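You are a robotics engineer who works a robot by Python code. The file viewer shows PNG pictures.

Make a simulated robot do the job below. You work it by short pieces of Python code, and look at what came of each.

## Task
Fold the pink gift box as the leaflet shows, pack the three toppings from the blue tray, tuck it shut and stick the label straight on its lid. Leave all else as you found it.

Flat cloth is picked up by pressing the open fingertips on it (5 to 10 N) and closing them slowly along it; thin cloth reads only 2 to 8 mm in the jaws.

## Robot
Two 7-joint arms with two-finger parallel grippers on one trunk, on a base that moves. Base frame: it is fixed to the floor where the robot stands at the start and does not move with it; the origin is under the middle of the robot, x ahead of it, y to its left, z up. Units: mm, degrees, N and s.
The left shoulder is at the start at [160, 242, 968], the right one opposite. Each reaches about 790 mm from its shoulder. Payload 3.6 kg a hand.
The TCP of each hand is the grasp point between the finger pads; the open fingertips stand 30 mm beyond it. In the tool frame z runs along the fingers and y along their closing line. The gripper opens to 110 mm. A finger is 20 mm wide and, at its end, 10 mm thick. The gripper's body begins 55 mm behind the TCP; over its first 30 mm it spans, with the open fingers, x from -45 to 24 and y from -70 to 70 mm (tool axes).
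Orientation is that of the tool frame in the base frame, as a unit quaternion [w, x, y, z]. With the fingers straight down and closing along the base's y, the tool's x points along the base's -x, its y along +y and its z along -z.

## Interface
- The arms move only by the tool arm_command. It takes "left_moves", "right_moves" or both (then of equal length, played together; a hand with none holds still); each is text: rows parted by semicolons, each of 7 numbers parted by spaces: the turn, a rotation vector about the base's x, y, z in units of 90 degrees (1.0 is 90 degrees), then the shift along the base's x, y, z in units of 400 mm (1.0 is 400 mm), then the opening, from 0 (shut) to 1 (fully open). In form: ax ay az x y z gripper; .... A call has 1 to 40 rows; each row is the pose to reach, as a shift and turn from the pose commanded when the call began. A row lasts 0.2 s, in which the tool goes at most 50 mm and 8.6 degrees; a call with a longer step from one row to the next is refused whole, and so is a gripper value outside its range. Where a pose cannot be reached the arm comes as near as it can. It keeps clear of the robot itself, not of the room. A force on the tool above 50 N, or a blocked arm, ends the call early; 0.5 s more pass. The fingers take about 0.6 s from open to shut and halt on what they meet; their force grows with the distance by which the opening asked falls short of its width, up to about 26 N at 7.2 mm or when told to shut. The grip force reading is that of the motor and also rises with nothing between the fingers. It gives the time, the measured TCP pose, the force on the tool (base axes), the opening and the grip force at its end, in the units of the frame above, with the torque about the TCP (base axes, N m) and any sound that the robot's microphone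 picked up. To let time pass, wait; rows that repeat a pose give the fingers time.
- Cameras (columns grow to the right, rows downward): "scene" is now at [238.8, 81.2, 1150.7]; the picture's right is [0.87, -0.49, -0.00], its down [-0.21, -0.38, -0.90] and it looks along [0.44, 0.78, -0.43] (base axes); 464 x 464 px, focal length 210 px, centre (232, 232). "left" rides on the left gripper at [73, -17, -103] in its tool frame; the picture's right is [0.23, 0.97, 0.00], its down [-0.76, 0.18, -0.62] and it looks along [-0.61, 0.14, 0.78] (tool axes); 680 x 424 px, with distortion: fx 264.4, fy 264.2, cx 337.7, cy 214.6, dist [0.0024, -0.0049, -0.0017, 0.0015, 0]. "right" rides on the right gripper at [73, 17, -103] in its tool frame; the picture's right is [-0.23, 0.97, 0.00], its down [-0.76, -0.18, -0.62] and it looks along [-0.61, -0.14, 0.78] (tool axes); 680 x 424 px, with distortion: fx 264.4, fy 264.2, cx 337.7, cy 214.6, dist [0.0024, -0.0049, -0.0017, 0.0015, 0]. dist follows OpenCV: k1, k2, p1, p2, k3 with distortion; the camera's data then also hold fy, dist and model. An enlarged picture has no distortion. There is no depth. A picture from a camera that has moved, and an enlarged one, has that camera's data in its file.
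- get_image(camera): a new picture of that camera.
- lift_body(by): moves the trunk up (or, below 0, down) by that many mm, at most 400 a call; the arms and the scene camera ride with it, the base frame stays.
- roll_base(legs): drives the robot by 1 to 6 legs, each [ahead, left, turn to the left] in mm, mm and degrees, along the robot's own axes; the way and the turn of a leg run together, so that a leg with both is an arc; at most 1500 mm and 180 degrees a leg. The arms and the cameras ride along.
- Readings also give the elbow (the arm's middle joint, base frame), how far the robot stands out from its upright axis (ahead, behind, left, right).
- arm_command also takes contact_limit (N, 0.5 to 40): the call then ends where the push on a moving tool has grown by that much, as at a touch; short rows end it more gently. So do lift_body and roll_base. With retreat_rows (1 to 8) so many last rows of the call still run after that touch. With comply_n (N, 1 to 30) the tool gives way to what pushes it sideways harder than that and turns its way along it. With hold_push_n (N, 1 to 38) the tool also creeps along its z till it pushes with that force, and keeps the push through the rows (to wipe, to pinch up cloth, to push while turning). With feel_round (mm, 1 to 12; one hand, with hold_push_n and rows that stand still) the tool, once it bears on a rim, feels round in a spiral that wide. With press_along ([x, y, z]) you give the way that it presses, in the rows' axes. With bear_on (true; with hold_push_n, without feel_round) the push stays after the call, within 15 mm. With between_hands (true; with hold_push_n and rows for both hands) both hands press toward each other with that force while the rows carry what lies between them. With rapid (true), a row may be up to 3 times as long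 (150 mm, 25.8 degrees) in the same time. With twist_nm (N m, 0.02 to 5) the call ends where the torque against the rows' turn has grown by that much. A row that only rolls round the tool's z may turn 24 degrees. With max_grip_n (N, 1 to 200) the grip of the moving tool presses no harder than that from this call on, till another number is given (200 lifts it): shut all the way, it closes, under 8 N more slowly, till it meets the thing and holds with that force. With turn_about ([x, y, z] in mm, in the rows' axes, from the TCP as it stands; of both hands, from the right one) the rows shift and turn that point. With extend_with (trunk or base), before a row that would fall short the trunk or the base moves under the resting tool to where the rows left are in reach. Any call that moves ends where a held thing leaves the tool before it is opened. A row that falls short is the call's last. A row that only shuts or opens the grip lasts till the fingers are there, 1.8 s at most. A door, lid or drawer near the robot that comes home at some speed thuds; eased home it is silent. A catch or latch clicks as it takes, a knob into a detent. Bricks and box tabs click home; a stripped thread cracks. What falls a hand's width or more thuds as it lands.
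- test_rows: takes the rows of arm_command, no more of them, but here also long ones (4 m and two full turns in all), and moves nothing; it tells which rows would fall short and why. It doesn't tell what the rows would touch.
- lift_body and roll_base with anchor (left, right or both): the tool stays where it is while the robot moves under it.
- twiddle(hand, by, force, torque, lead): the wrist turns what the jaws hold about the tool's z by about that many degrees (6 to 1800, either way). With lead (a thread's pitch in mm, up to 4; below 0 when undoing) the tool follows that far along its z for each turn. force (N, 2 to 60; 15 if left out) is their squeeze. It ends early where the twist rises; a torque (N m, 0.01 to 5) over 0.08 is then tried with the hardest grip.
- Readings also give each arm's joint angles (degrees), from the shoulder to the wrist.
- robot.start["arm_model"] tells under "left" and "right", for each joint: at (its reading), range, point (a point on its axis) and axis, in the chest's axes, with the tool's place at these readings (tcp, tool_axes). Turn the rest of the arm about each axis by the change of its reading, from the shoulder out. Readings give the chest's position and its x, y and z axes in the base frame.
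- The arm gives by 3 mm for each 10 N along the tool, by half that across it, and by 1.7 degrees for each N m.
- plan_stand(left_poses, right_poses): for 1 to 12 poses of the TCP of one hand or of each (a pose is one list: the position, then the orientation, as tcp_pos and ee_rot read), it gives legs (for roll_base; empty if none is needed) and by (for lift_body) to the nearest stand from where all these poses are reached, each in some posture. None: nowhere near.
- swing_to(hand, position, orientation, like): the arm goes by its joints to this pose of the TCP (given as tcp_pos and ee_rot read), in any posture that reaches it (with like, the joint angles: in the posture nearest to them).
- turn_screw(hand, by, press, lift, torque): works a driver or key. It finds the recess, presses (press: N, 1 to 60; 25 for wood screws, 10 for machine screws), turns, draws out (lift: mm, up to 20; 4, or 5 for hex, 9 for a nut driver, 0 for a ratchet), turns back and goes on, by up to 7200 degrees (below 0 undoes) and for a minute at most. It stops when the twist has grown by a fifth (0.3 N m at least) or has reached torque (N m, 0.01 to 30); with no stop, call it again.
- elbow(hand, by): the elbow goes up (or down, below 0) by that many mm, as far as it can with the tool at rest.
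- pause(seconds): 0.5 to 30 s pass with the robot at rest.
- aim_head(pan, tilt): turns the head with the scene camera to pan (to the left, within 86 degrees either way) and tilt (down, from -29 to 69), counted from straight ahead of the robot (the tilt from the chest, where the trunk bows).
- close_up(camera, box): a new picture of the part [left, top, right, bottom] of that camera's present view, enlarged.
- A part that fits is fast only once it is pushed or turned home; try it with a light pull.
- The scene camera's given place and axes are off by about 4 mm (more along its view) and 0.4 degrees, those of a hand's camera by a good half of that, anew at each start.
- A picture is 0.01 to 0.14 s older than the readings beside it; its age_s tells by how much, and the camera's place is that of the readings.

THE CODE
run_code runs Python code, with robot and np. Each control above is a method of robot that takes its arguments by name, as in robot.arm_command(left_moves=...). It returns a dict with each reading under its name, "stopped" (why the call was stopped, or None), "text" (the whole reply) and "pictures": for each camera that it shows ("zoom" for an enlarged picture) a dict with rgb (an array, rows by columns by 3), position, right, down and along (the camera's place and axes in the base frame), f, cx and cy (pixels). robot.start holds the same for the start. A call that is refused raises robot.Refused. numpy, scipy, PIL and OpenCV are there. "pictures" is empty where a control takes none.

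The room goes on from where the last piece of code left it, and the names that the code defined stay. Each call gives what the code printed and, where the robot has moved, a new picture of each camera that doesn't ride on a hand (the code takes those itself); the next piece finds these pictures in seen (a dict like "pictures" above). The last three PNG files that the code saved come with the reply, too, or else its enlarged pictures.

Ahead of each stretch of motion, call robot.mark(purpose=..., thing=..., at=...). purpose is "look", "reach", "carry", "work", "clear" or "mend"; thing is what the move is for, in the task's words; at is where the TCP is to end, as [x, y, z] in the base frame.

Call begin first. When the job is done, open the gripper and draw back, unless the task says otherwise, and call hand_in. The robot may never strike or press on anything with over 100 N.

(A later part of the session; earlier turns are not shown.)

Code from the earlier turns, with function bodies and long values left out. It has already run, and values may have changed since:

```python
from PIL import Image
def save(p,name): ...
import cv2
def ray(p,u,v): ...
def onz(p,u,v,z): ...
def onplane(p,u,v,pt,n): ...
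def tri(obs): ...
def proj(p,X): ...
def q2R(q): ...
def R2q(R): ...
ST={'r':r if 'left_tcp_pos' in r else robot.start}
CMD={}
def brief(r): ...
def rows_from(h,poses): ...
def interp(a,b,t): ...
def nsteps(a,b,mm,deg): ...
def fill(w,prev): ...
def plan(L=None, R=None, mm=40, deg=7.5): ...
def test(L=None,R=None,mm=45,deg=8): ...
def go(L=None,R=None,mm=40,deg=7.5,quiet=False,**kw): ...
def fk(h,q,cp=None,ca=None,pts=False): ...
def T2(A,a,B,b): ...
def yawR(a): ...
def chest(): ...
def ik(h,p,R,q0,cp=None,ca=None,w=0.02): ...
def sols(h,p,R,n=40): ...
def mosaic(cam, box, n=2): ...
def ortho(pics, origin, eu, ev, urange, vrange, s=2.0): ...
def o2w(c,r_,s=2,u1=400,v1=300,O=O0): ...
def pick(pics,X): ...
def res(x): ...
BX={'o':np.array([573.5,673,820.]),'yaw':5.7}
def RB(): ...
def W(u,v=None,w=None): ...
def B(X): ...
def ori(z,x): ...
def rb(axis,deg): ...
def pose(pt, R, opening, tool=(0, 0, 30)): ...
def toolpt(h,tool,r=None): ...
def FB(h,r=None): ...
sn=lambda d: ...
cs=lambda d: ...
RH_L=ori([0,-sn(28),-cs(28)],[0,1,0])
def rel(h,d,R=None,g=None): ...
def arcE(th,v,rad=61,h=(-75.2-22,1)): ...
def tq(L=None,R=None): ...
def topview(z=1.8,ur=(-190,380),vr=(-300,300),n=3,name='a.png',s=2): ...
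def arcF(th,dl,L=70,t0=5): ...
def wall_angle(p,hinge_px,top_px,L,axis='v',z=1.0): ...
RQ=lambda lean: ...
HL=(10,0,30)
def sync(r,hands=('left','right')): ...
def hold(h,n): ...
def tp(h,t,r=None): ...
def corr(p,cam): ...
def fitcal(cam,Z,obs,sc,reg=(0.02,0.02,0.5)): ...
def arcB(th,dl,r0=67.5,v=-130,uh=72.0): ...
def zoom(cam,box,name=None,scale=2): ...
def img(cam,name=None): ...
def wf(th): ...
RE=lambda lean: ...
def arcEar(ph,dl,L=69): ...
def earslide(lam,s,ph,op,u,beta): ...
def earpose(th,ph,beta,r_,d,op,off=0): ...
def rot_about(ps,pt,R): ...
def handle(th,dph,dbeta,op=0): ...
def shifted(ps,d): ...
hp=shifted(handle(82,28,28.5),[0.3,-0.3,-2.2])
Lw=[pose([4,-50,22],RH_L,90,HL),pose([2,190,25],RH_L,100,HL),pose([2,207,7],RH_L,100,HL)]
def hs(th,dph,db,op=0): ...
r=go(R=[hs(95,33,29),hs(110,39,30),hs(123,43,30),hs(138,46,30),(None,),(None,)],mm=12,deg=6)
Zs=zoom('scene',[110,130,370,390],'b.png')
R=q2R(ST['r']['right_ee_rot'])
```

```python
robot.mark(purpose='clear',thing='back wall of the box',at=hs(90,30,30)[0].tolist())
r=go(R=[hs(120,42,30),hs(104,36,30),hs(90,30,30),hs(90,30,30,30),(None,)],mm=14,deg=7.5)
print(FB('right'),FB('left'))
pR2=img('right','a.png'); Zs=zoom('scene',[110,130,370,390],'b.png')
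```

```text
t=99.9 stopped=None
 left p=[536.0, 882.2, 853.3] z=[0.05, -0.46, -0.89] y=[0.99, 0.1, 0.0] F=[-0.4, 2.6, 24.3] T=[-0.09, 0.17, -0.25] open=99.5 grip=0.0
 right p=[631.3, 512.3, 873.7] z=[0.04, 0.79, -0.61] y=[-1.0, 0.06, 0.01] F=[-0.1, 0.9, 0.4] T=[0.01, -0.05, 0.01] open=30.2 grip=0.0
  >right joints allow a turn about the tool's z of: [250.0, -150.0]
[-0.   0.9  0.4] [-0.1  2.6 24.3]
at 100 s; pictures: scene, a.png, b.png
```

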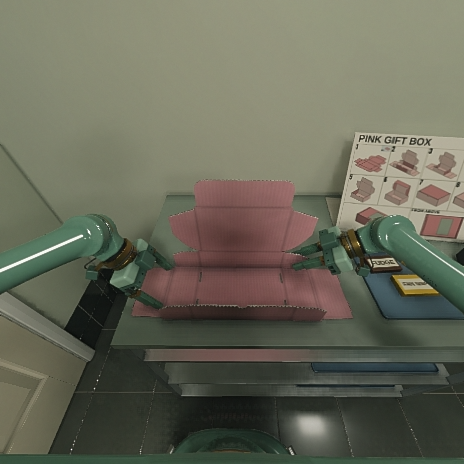

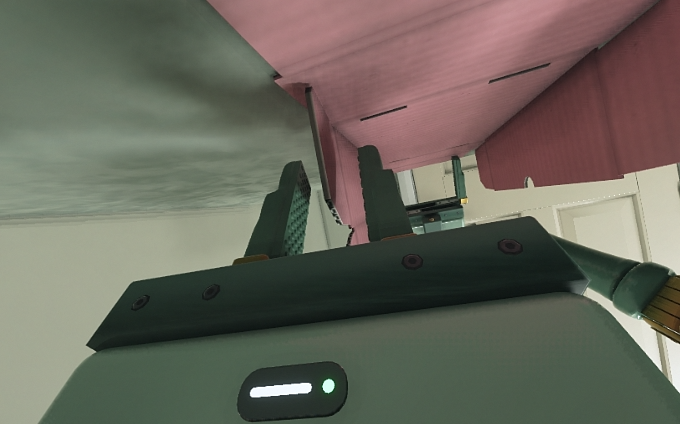

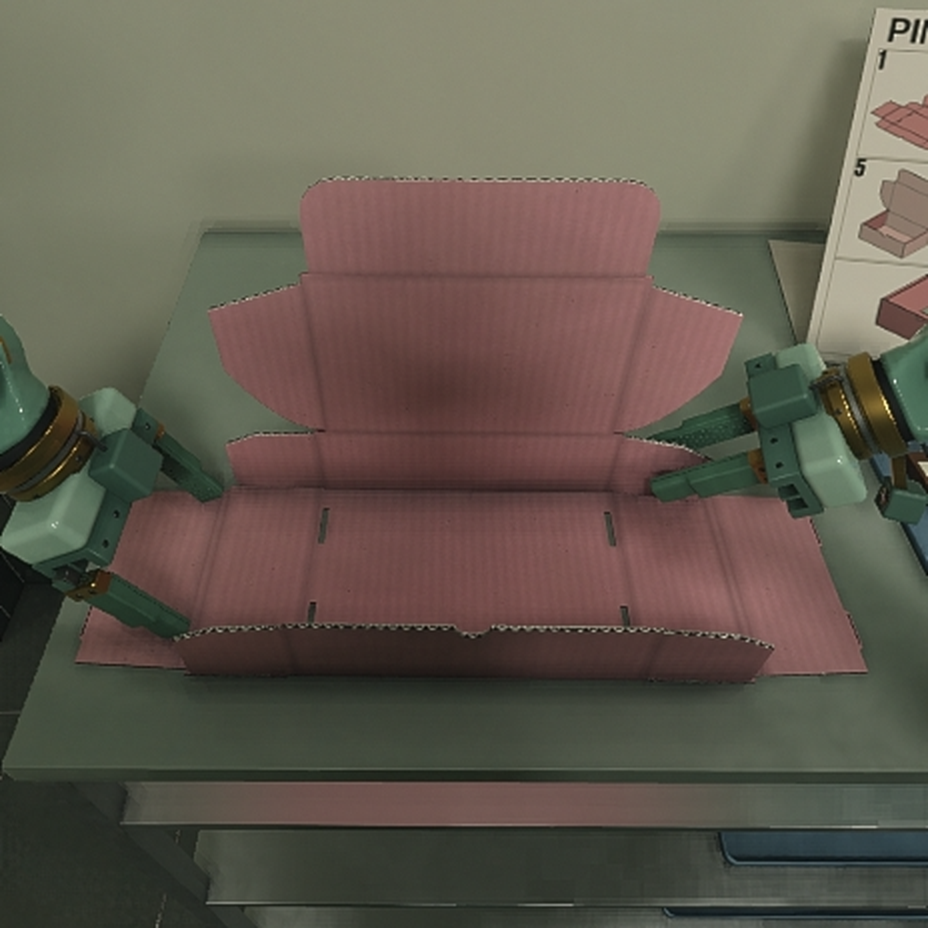

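```python
print(wall_angle(Zs,(235,244.5),(235,215.8),71.5))
print(wall_angle(Zs,(235,244.5),(235,137.5),215))
print(wall_angle(Zs,(235,244.5),(235,90),281))
def topview(z=1.6,ur=(-110,110),vr=(-290,290),n=3,name='a.png',s=2):
    S=img('scene')
    c=np.array([proj(S,W(u,v,z)) for u in ur for v in vr]); l,t=np.maximum(c.min(0),0); r_,b=np.minimum(c.max(0),464)
    d=max(r_-l,b-t); l=min(l,464-d); t=min(t,464-d)
    M=[corr(p,'scene') for p in mosaic('scene',[l,t,l+d,t+d],n)]
    im=ortho(M,W(0,0,z),RB().apply([1,0,0]),RB().apply([0,1,0]),ur,vr,s)
    f=lambda u,v:(int(round((vr[1]-v)*s)),int(round((ur[1]-u)*s)))
    for k in range(-300,401,50):
        y=int((ur[1]-k)*s);x=int((vr[1]-k)*s)
        cv2.line(im,(0,y),(12,y),(255,255,0),1);cv2.putText(im,str(k),(14,y+4),0,0.4,(255,255,0))
        cv2.line(im,(x,0),(x,12),(255,255,0),1);cv2.putText(im,str(k),(x-12,24),0,0.4,(255,255,0))
    for sv in(1,-1):
        for u,v in((55,108.5),(24.5,108.5),(-23.3,108.5),(74,114.7),(-74,114.7),(68.5,261),(-67.5,261)):
            cv2.drawMarker(im,f(u,sv*v),(0,255,255),cv2.MARKER_CROSS,7,1)
    Image.fromarray(im).save(name); return S,im
S5,im=topview()
```

```text
(array([71.9, -3.5,  1. ]), [(-11.0, array([142.1,  -6.2, -12.6])), (90.8, array([71. , -1.2, 72.5]))])
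(array([71.9, -3.5,  1. ]), [(13.1, array([281.3,  -8.7,  49.7])), (90.6, array([ 69.8,   3.4, 216. ]))])
(array([71.9, -3.5,  1. ]), [(26.3, array([323.9,  -7.7, 125.4])), (91.4, array([ 65.1,   5.7, 281.9]))])
at 100 s; pictures: a.png
```

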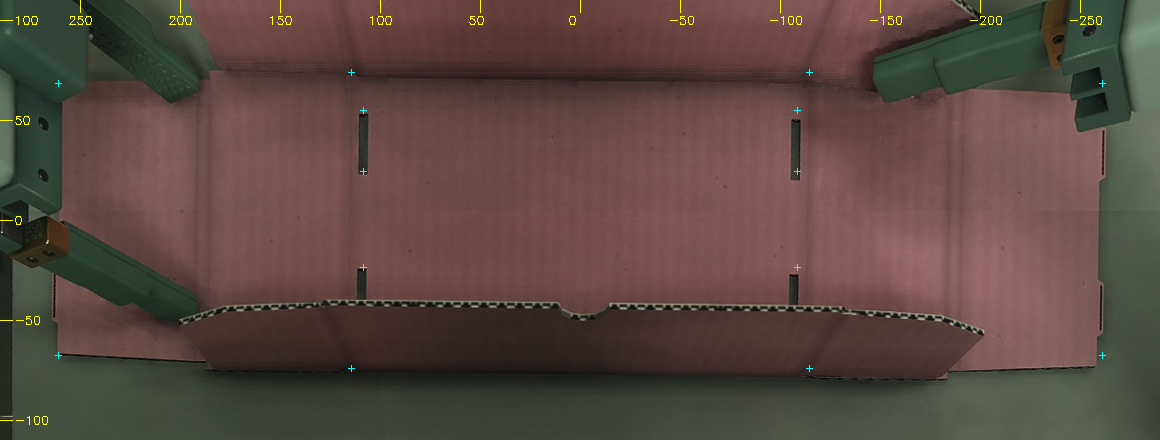

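```python
BX['o']=W(-2.9,0.7,0); BX['yaw']-=0.85
def side_ori(s,lam,kap):
    # s=-1 right hand, +1 left hand; camera outward, root tilted outward by lam and toward the robot by kap
    root=np.array([-np.tan(np.radians(kap)),s*np.tan(np.radians(lam)),1.0])
    z=-root/np.linalg.norm(root); y=np.array([1.,0,0]); y=y-z*(y@z); x=np.cross(y,z)
    if x[1]*s<0: x=-x
    return ori(z,x)
PC=(-10,0,30)
def earback(s,a,rad,lam,kap,w=30): return pose([74-rad*sn(a),s*(112+rad*cs(a)),w],side_ori(s,lam,kap),0,PC)
def earfront(s,a,rad,lam,kap=0,w=30): return pose([-74+rad*sn(a),s*(112+rad*cs(a)),w],side_ori(s,lam,kap),0,PC)
c=CMD['right']; out=(c[0]+c[1].apply([0,0,-58]),c[1],30/110)
s=-1
seq=[out,pose([93,s*183,72],side_ori(s,45,0),0,PC),earback(s,-18,52,44,0,34),earback(s,10,52,42,3),earback(s,35,52,42,12),earback(s,60,52,38,20),earback(s,85,53,34,22),earback(s,108,54,31,22),earback(s,130,55.5,28,22),(None,),(None,)]
def bodypts(ps):
    P=[[x,y,z] for x in(-24,24) for y in(-65,65) for z in(-55,-110)]+[[-45,y,z] for y in(-25,25) for z in(-55,-110)]
    return np.array([B(ps[0]+ps[1].apply(p)) for p in P])
for ps in seq[1:9]:
    P_=bodypts(ps); k=np.abs(P_[:,1])<170
    print(B(ps[0]),'max u inside 170:',P_[k,0].max() if k.any() else None,'low',P_[P_[:,2].argmin()],'cam',B(ps[0]+ps[1].apply([73,17,-103])))
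print(tq(R=seq))
```

```text
[  93.  -211.3   86.1] max u inside 170: None low [ 158.  -267.1  108.1] cam [  76.  -335.7  107.4]
[  90.1 -189.5   48.6] max u inside 170: None low [ 155.1 -245.    71.5] cam [  73.1 -313.5   72. ]
[  63.8 -190.7   45.6] max u inside 170: None low [  -3.3 -243.6   68.5] cam [  42.8 -313.4   72.7]
[  39.5 -181.9   45.3] max u inside 170: None low [ -33.3 -229.3   62.1] cam [   6.6 -302.4   70.1]
[  20.7 -163.6   46.6] max u inside 170: 29.563555212070366 low [ -56.9 -204.1   59.3] cam [ -24.  -279.2   76. ]
[  11.7 -140.8   48. ] max u inside 170: 55.83926841386446 low [ -67.4 -178.3   60.7] cam [ -37.2 -252.9   83.7]
[  12.8 -118.5   49.1] max u inside 170: 56.24774765410066 low [ -66.6 -154.9   63.1] cam [ -36.9 -228.3   90.2]
[ 21.4 -98.4  50.3] max u inside 170: 64.14612122637327 low [ -58.3 -133.7   65.4] cam [ -29.2 -205.7   96.6]
every row is in reach
at 100 s; pictures: scene
```

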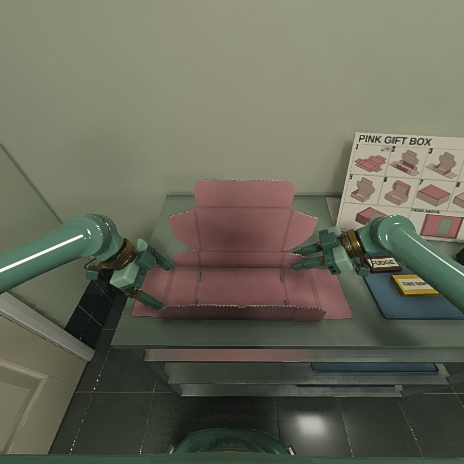

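```python
def ear_back_seq(s,end=130): return [earback(s,-18,52,44,0,34),earback(s,10,52,42,3,34),earback(s,35,52,42,12,35),earback(s,60,52,38,19,36),earback(s,85,53,34,21,36),earback(s,108,54,31,22,36),earback(s,end,55.5,28,23,36),(None,),(None,)]
robot.mark(purpose='work',thing='right back ear of the box (fold in)',at=earback(s,130,55.5,28,23,36)[0].tolist())
r=go(R=seq[:2]+ear_back_seq(-1),mm=[25,25,25]+[14]*8,quiet=True)
print(r['stopped'],toolpt('right',PC),FB('right'),FB('left'))
Zb1=zoom('scene',[220,210,340,330],'a.png')
robot.mark(purpose='clear',thing='right back ear of the box',at=pose([-5,-150,50],side_ori(-1,25,10),0,PC)[0].tolist())
r=go(R=[earback(s,100,56,28,20,38),pose([0,-145,55],side_ori(-1,25,10),0,PC)],mm=20)
Zb2=zoom('scene',[220,210,340,330],'b.png')
```

```text
None [ 28.7 -79.   35.6] [ 0.1 -1.1  0.4] [-0.7  1.9 24.6]
t=105.8 stopped=None
 left p=[536.0, 882.2, 853.3] z=[0.05, -0.46, -0.89] y=[0.99, 0.1, 0.0] F=[-0.3, 1.4, 24.5] T=[-0.14, 0.15, -0.21] open=99.5 grip=0.0
 right p=[559.1, 503.2, 898.8] z=[0.11, 0.43, -0.9] y=[-0.99, -0.02, -0.13] F=[0.2, 0.1, -0.2] T=[-0.01, 0.04, 0.03] open=0.0 grip=18.9
  >right joints allow a turn about the tool's z of: [180.0, -170.0]
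at 106 s; pictures: scene, a.png, b.png
```

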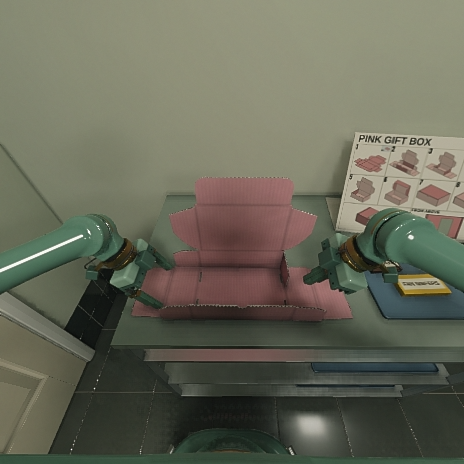

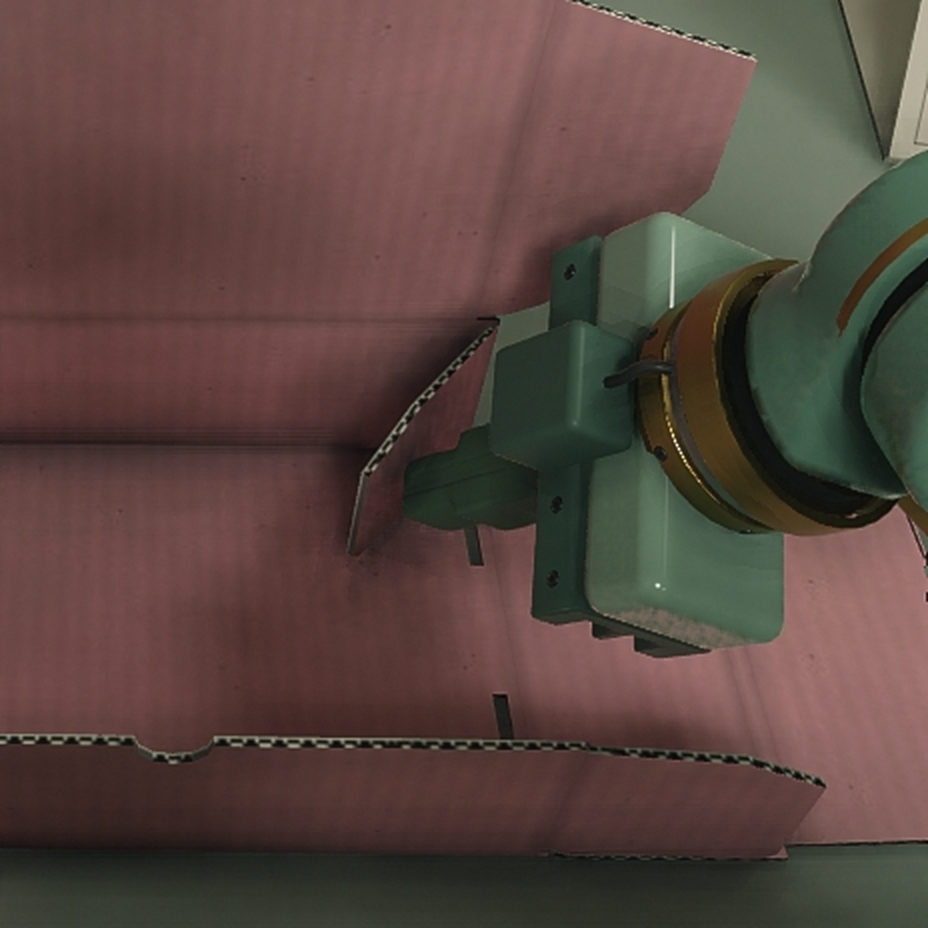

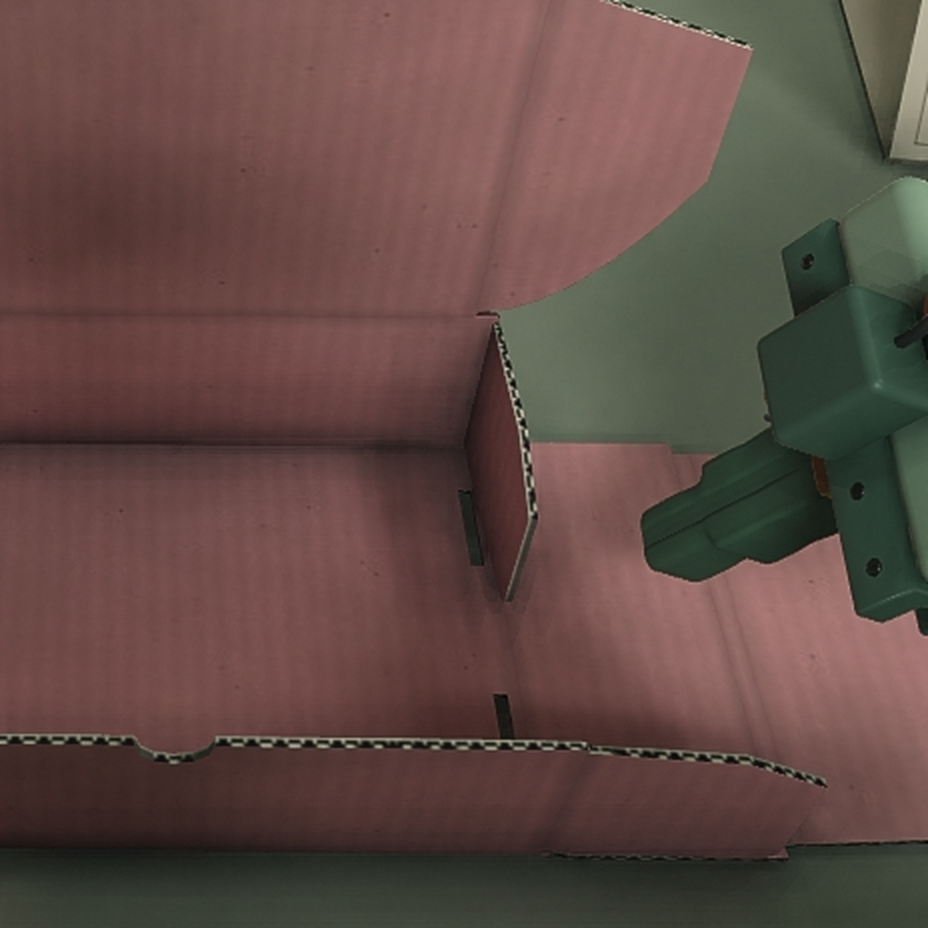

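```python
print('bent tip',B(onz(Zb1,176,277,W(0,0,7)[2])),'rest tip',B(onz(Zb2,255,300,W(0,0,7)[2])))
def ear_front_seq(s,end=131): return [earfront(s,a,rad,15,0,32) for a,rad in((-20,52),(10,52),(35,52),(60,52),(85,53),(108,54),(end,55.5))]+[(None,),(None,)]
s=-1
pre=[pose([-55,s*160,86],side_ori(s,20,3),0,PC),pose([-93,s*161,84],side_ori(s,15,0),0,PC)]
print(tq(R=pre+ear_front_seq(s)))
robot.mark(purpose='work',thing='right front ear of the box (fold in)',at=earfront(s,131,55.5,15,0,32)[0].tolist())
r=go(R=pre+ear_front_seq(s),mm=[30,25,22]+[14]*8,quiet=True)
print(r['stopped'],toolpt('right',PC),FB('right'),FB('left'))
Zb1=zoom('scene',[220,210,340,330],'a.png')
robot.mark(purpose='clear',thing='right front ear of the box',at=pose([-15,-135,95],side_ori(-1,18,0),0,PC)[0].tolist())
r=go(R=[earfront(s,103,56,15,0,36),pose([-15,-130,55],side_ori(-1,16,0),0,PC),pose([-15,-135,95],side_ori(-1,18,0),0,PC)],mm=20)
Zb2=zoom('scene',[220,210,340,330],'b.png')
```

```text
bent tip [ 25.  -64.8   7. ] rest tip [   8.3 -115.3    7. ]
every row is in reach
None [-32.3 -76.8  32.8] [-0.7 -1.9  0.3] [-1.2  0.8 25.4]
t=112.0 stopped=None
 left p=[536.0, 882.0, 853.3] z=[0.05, -0.46, -0.89] y=[0.99, 0.1, 0.0] F=[-1.5, 1.1, 25.5] T=[-0.1, 0.17, -0.13] open=99.5 grip=0.0
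 right p=[549.6, 512.8, 940.7] z=[-0.03, 0.31, -0.95] y=[-1.0, -0.09, 0.0] F=[-0.5, -0.3, 0.5] T=[0.01, 0.01, -0.01] open=0.0 grip=19.3
  >right joints allow a turn about the tool's z of: [170.0, -210.0]
at 112 s; pictures: scene, a.png, b.png
```

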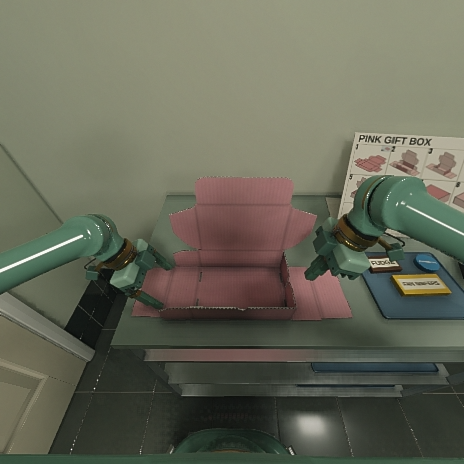

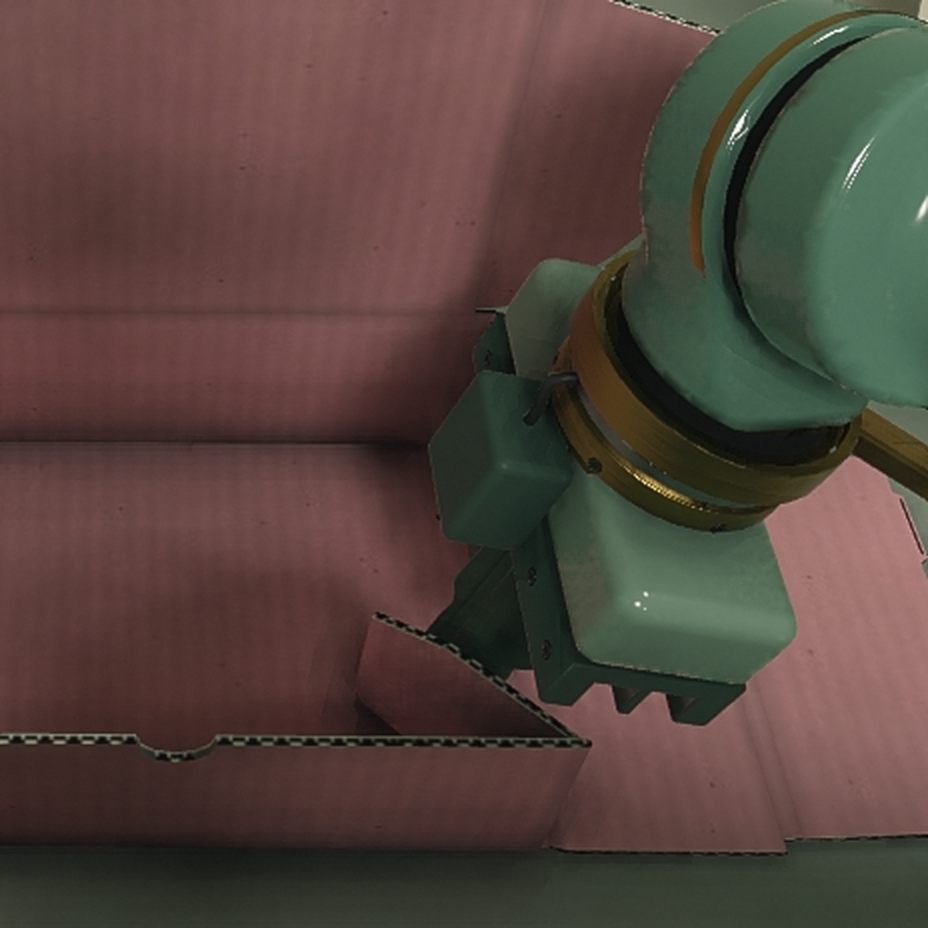

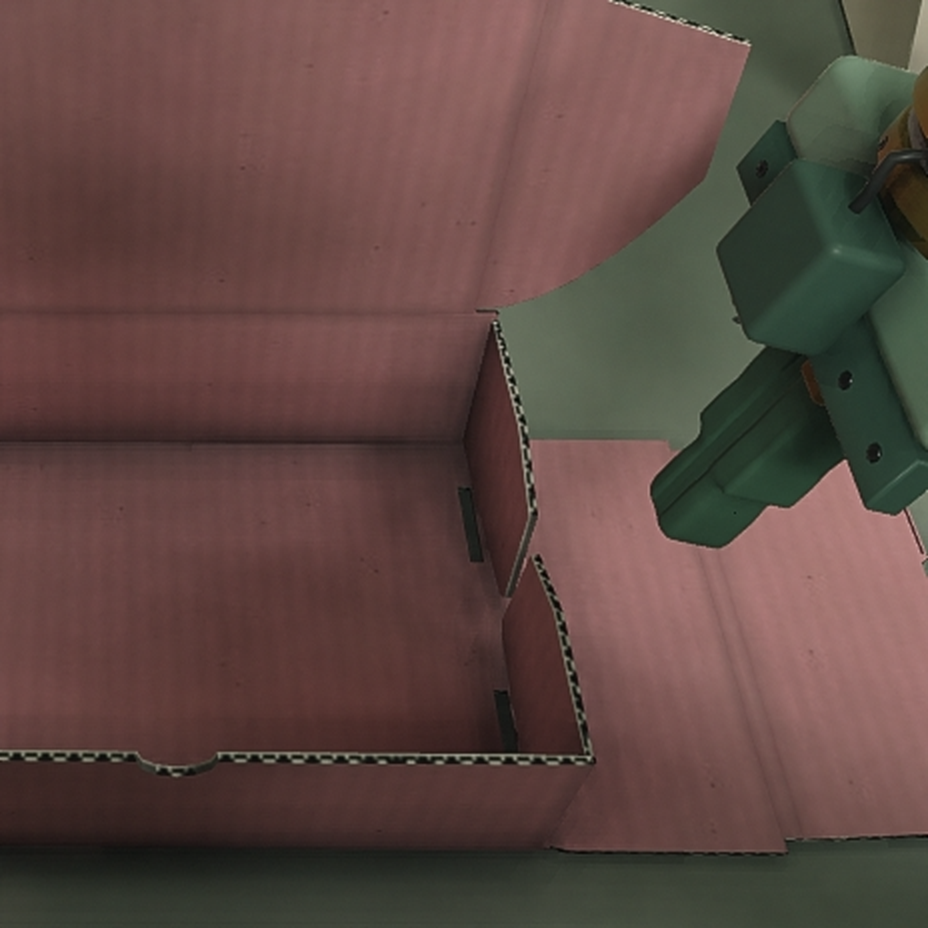

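```python
def sync(r,hands=('left','right'),held=False):
    for h in hands:
        R=q2R(r[h+'_ee_rot']); F=np.array(r[h+'_force'],float); p=np.array(r[h+'_tcp_pos'],float)
        if F[2]>12: p=p-np.array([0,0,0.38*F[2]])
        elif np.linalg.norm(F)>2.5:
            f=R.inv().apply(F); p=p-R.apply(f*np.array([.15,.15,.3]))
        CMD[h]=[p,R,CMD[h][2] if h in CMD else 1.0]
RH_R=side_ori(-1,20,0)
seq=[pose([-2,-45,92],RH_R,70,HL),pose([-2,-30,45],RH_R,85,HL),pose([-2,-30,6],RH_R,85,HL)]
print(tq(R=seq))
robot.mark(purpose='reach',thing='pink gift box (hold the base down)',at=seq[-1][0].tolist())
r=go(R=seq,mm=[35,25,15],quiet=True); print(toolpt('right',HL),FB('right'))
r=hold('right',25)
s=1; sync(r,['left'])
pre=[pose([5,212,25],side_ori(s,32,0),80,HL),pose([60,208,34],side_ori(s,42,0),10,PC),pose([92,196,34],side_ori(s,44,0),0,PC)]
print(tq(L=pre+ear_back_seq(s,131)))
S5,im=topview()
```

```text
every row is in reach
[ -4.1 -31.    4.7] [-0.5 -0.3  1.3]
  !! right is 9.7 off its aim
hold right None [ -4.7 -30.8   2. ] [-2.4 -4.3 25.6]
every row is in reach
at 115 s; pictures: scene, a.png
```

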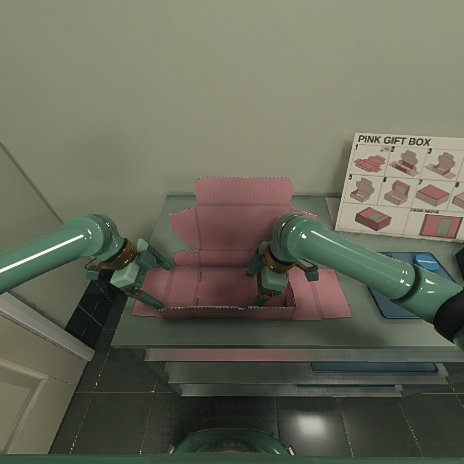

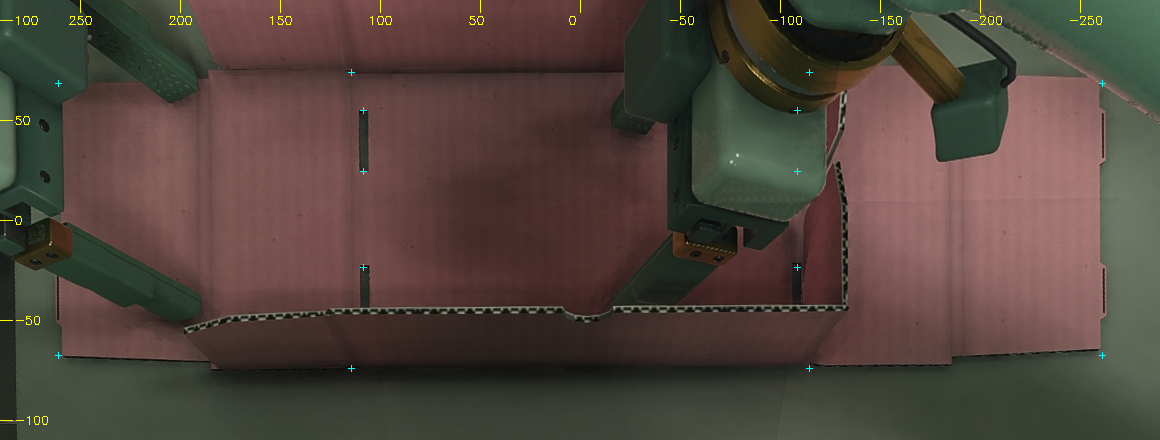

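```python
BX['o']=W(0.7,-0.4,0); BX['yaw']+=0.35
s=1
pre=[pose([5,212,25],side_ori(s,32,0),80,HL),pose([60,208,34],side_ori(s,42,0),10,PC),pose([92,196,34],side_ori(s,44,0),0,PC)]
robot.mark(purpose='work',thing='left back ear of the box (fold in)',at=earback(s,131,55.5,28,23,36)[0].tolist())
r=go(L=pre+ear_back_seq(s,131),mm=[15,22,22,20]+[14]*8,quiet=True)
print(r['stopped'],toolpt('left',PC),FB('left'),FB('right'))
Zb1=zoom('scene',[130,210,250,330],'a.png')
robot.mark(purpose='reach',thing='left front ear of the box',at=pose([-93,s*161,84],side_ori(s,15,0),0,PC)[0].tolist())
r=go(L=[earback(s,100,56,28,20,38),pose([-5,s*145,60],side_ori(s,25,10),0,PC),pose([-55,s*160,86],side_ori(s,20,3),0,PC),pose([-95,s*161,84],side_ori(s,15,0),0,PC)],mm=[20,25,30,25])
Zb2=zoom('scene',[130,210,250,330],'b.png')
```

```text
None [29.  76.3 35. ] [-0.8  1.7  0. ] [-5.9 -4.3 26.4]
t=123.3 stopped=None
 left p=[441.4, 838.9, 929.0] z=[0.02, -0.25, -0.97] y=[1.0, 0.08, -0.01] F=[0.6, -0.5, 0.4] T=[-0.02, -0.03, -0.01] open=0.2 grip=18.6
 right p=[549.2, 637.8, 854.6] z=[-0.03, 0.34, -0.94] y=[-1.0, -0.09, 0.0] F=[-4.8, -5.1, 25.6] T=[-0.11, -0.1, -0.04] open=85.2 grip=0.0
  >left joints allow a turn about the tool's z of: [220.0, -160.0]
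at 123 s; pictures: scene, a.png, b.png
```

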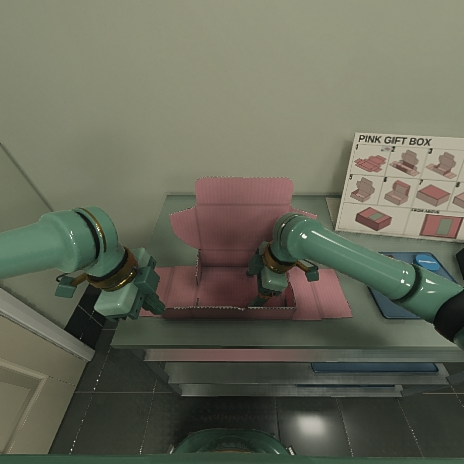

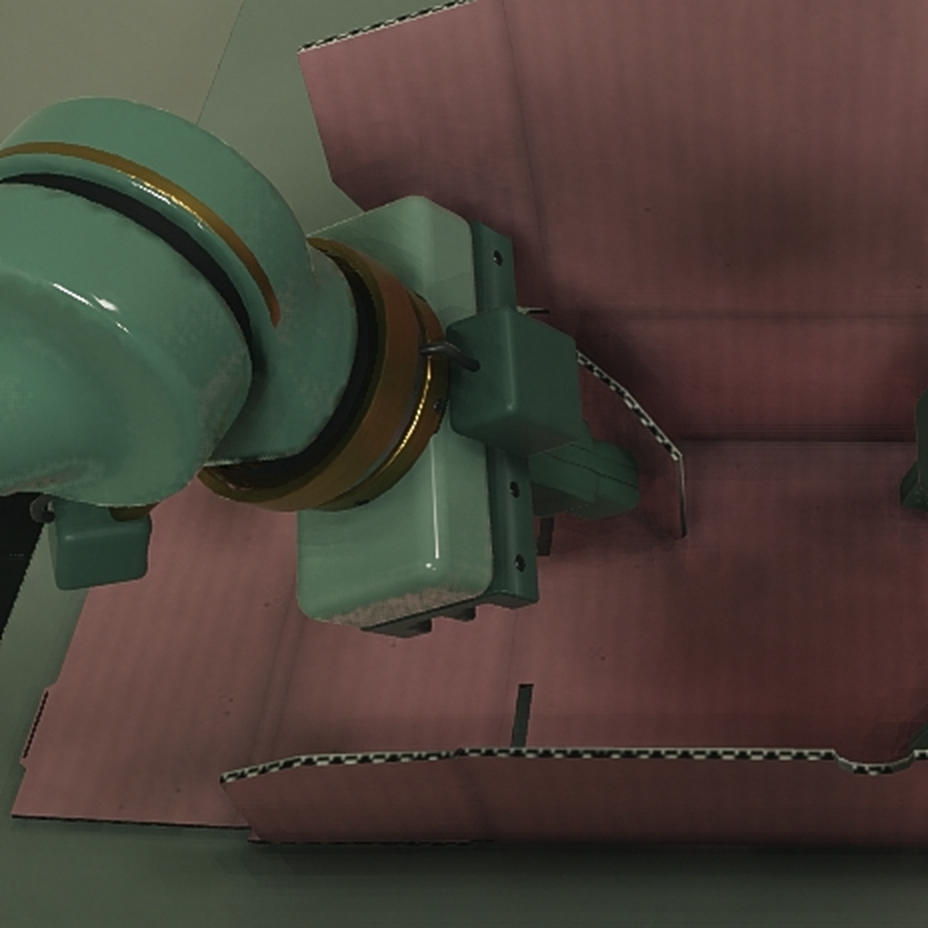

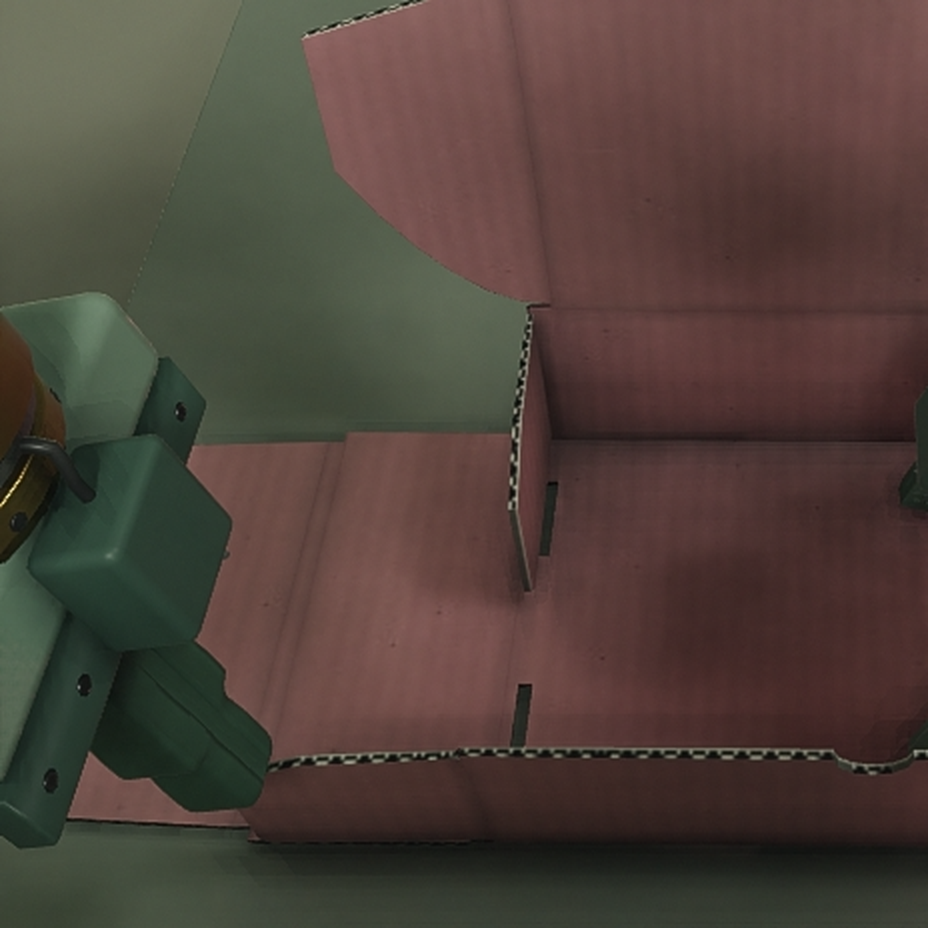

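```python
s=1
fs=[earfront(s,a,rad,15,0,22) for a,rad in((-23,53),(10,52),(35,52),(60,52),(85,53),(108,54),(130,55.5))]+[(None,),(None,)]
robot.mark(purpose='work',thing='left front ear of the box (fold in)',at=fs[6][0].tolist())
r=go(L=fs,mm=[22]+[14]*8,quiet=True)
print(r['stopped'],toolpt('left',PC),FB('left'),FB('right'))
RS=lambda s,lean: rb('u',-s*lean)*ori([0,0,-1],[-1,0,0])
def outer(s,v,w,op,lean=2.4,u=-3): return pose([u,s*v,w],RS(s,lean),op,(0,s*op/2,30))
def inner(s,v,w,op,lean=0,u=-3): return pose([u,s*v,w],RS(s,lean),op,(0,-s*op/2,30))
app=[earfront(s,103,56,15,0,26),pose([-15,s*140,40],side_ori(s,14,0),0,PC),(W([-12,s*185,95]),rb('w',s*35)*side_ori(s,8,0),0.3),outer(s,266,32,80),outer(s,266,8,80)]
print(RB().inv().apply(app[2][1].apply([1,0,0])),tq(L=app))
robot.mark(purpose='reach',thing='left side wall of the box',at=app[-1][0].tolist())
r=go(L=app,mm=[20,25,35,35,12])
print(toolpt('left',(0,40,30)))
Zb2=zoom('scene',[120,210,250,340],'b.png'); ZL2=zoom('left',[250,110,490,260],'a.png',1.5)
```

```text
None [-30.   76.4  19.6] [1.2 0.7 1.2] [-3.9 -5.3 25.5]
[-0.6  0.8 -0.1] every row is in reach
t=131.3 stopped=None
 left p=[526.0, 896.2, 860.8] z=[0.0, -0.05, -1.0] y=[-0.09, 0.99, -0.05] F=[0.2, 0.0, 0.4] T=[-0.02, 0.01, -0.02] open=79.9 grip=0.0
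 right p=[549.2, 637.9, 854.6] z=[-0.03, 0.35, -0.94] y=[-1.0, -0.09, 0.0] F=[-3.4, -4.1, 25.4] T=[-0.08, -0.1, -0.09] open=85.2 grip=0.1
  >left joints allow a turn about the tool's z of: [270.0, -80.0]
[ -5.1 266.7   7.9]
at 131 s; pictures: scene, b.png, a.png
```

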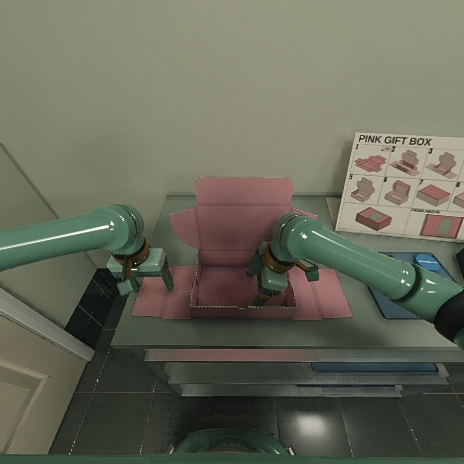

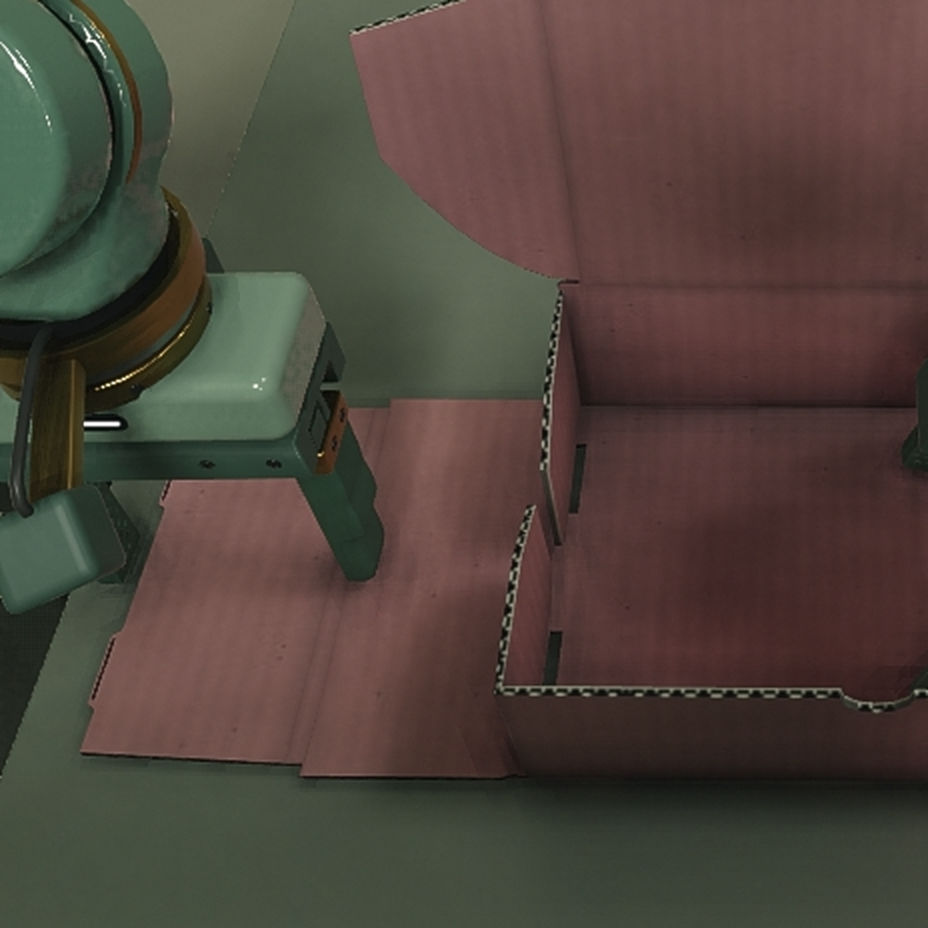

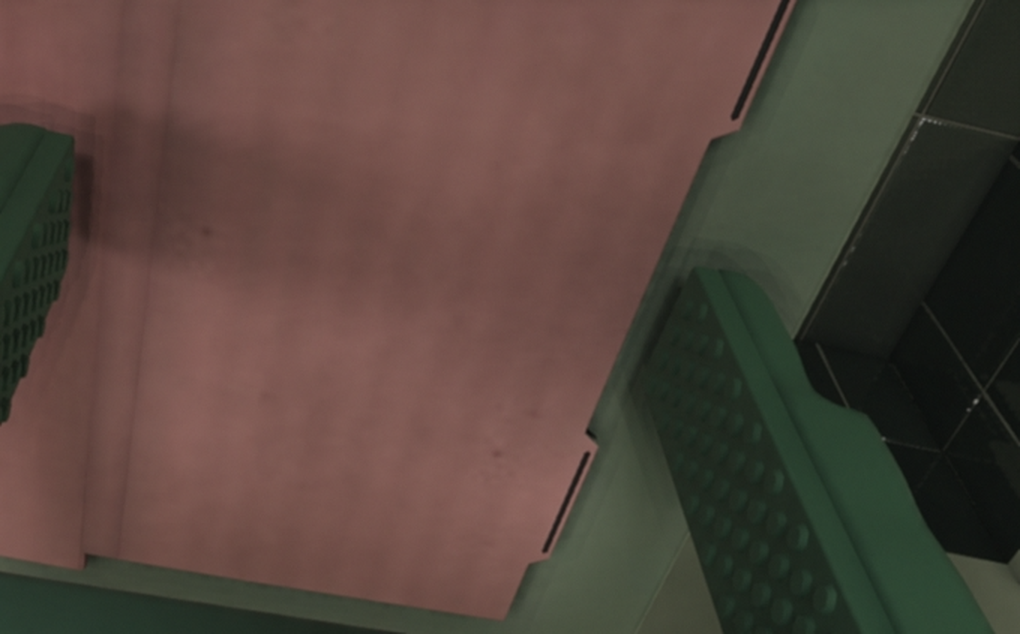

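```python
OUTL=(0,40,30)
r=go(L=[rel('left',[1,-1,-11])],mm=2.2,contact_limit=3,quiet=True); print(r['stopped'],toolpt('left',OUTL),toolpt('left',(0,-40,30)),FB('left'))
robot.mark(purpose='work',thing='left side wall of the box (fold up)',at=outer(1,63,92,30,0)[0].tolist())
r=go(L=[rel('left',[0,-10,-0.8])],mm=1.5,contact_limit=5,quiet=True); print(r['stopped'],toolpt('left',OUTL),toolpt('left',(0,-40,30)),FB('left'),FB('right'))
ZL2=zoom('left',[250,110,490,260],'a.png',1.5)
```

```text
stopped in row 5 (left hand): the force on the tool changed by as much as was asked; the commanded pose now lies on the row's line, as far along as the tool got [ -2.4 265.7   0.3] [ -2.6 185.7   4.1] [-0.6 -0.1 -0.9]
stopped in row 5 (left hand): the force on the tool changed by as much as was asked; the commanded pose now lies on the row's line, as far along as the tool got [ -3.9 263.2   1.1] [ -4.1 183.2   4.8] [-1.   2.4 -0.1] [-3.3 -4.9 25.4]
at 134 s; pictures: scene, a.png
```

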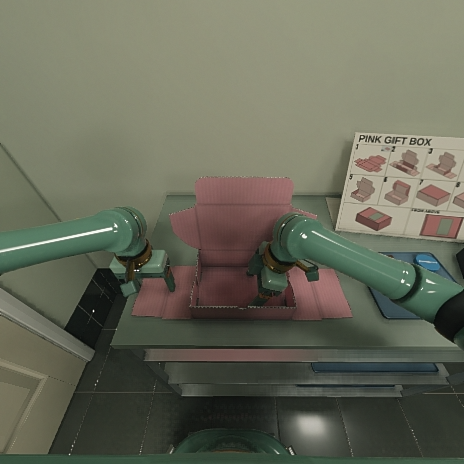

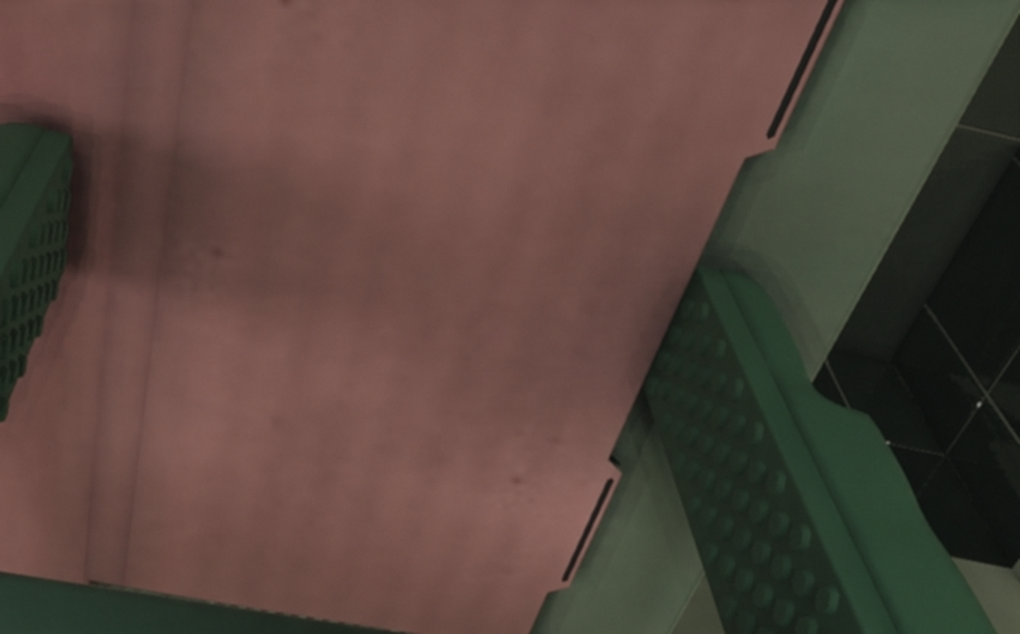

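```python
p0=CMD['left'][0].copy(); R0c=CMD['left'][1]
def arcS(s,ph,dl,L=72): return (p0+RB().apply([0,-s*(L-(L-dl)*cs(ph)),(L-dl)*sn(ph)-0.7]),R0c,80/110)
r=go(L=[arcS(1,0,2.0),arcS(1,0,2.0)]+[arcS(1,t,2.0+min(t,30)/15) for t in (2,5,10,16,23,30,38,46)],mm=12)
print(toolpt('left',OUTL),FB('left'),FB('right'))
pL2=img('left','a.png'); Zb2=zoom('scene',[120,210,250,340],'b.png')
```

```text
t=137.0 stopped=None
 left p=[530.6, 868.9, 900.9] z=[0.0, -0.05, -1.0] y=[-0.09, 0.99, -0.05] F=[-0.4, -0.4, -0.2] T=[-0.02, 0.0, -0.03] open=80.2 grip=0.1
 right p=[549.3, 637.9, 854.6] z=[-0.03, 0.34, -0.94] y=[-1.0, -0.09, -0.0] F=[-2.9, -4.6, 25.9] T=[-0.08, -0.07, -0.05] open=85.2 grip=0.1
  >left joints allow a turn about the tool's z of: [300.0, -80.0]
[ -3.  239.1  48. ] [-0.4 -0.4 -0.2] [-3.3 -4.3 25.9]
at 137 s; pictures: scene, a.png, b.png
```

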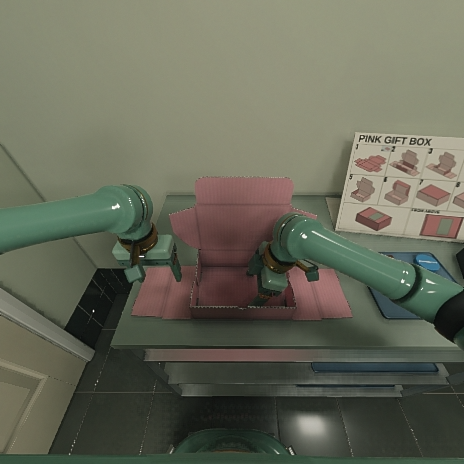

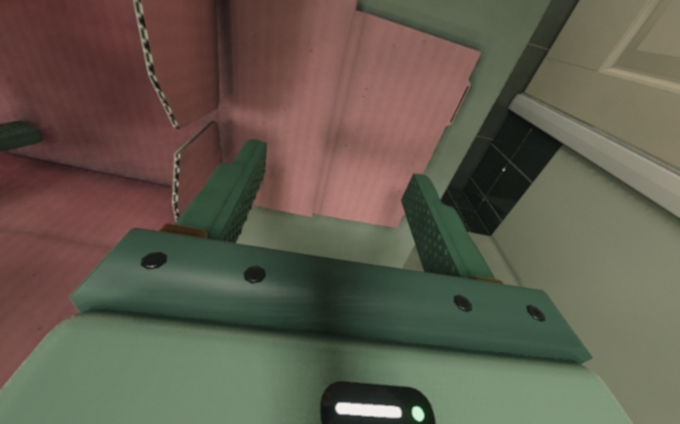

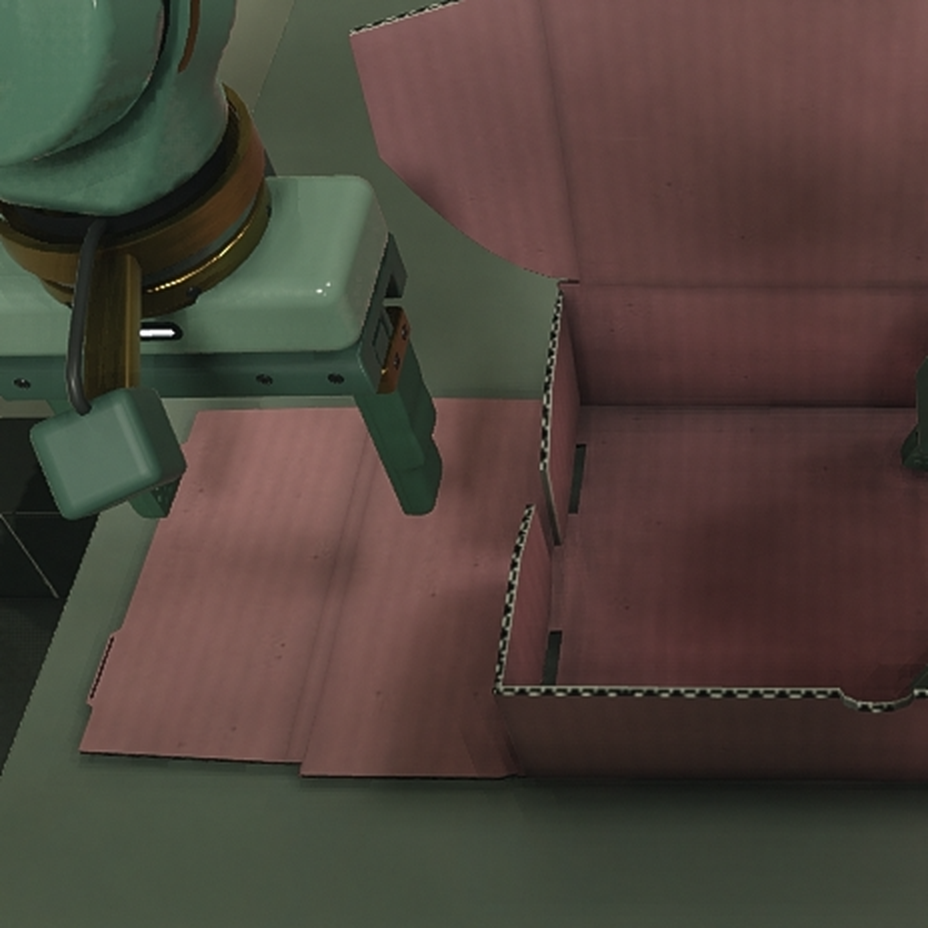

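```python
sync(ST['r'],['left'])
robot.mark(purpose='mend',thing='left side wall of the box',at=outer(1,263,-1,80)[0].tolist())
r=go(L=[outer(1,265.5,18,80,2.6),outer(1,265.5,3,80,2.6),outer(1,265,-2.8,80,2.6),(None,)],mm=[25,10,3,3],quiet=True); print(toolpt('left',OUTL),toolpt('left',(0,-40,30)),FB('left'))
r=go(L=[rel('left',[0,-5,0]),(None,)],mm=2.5,quiet=True); print(toolpt('left',OUTL),toolpt('left',(0,-40,30)),FB('left'),FB('right'))
ZL2=zoom('left',[250,110,490,260],'a.png',1.5)
```

```text
[ -3.9 264.9  -1.7] [ -4.1 184.9   2. ] [-0.9 -0.   7.3]
[ -3.2 263.1  -0.3] [ -3.2 183.1   2.4] [-3.1  8.4  8.1] [-2.5 -4.6 26.1]
at 139 s; pictures: scene, a.png
```

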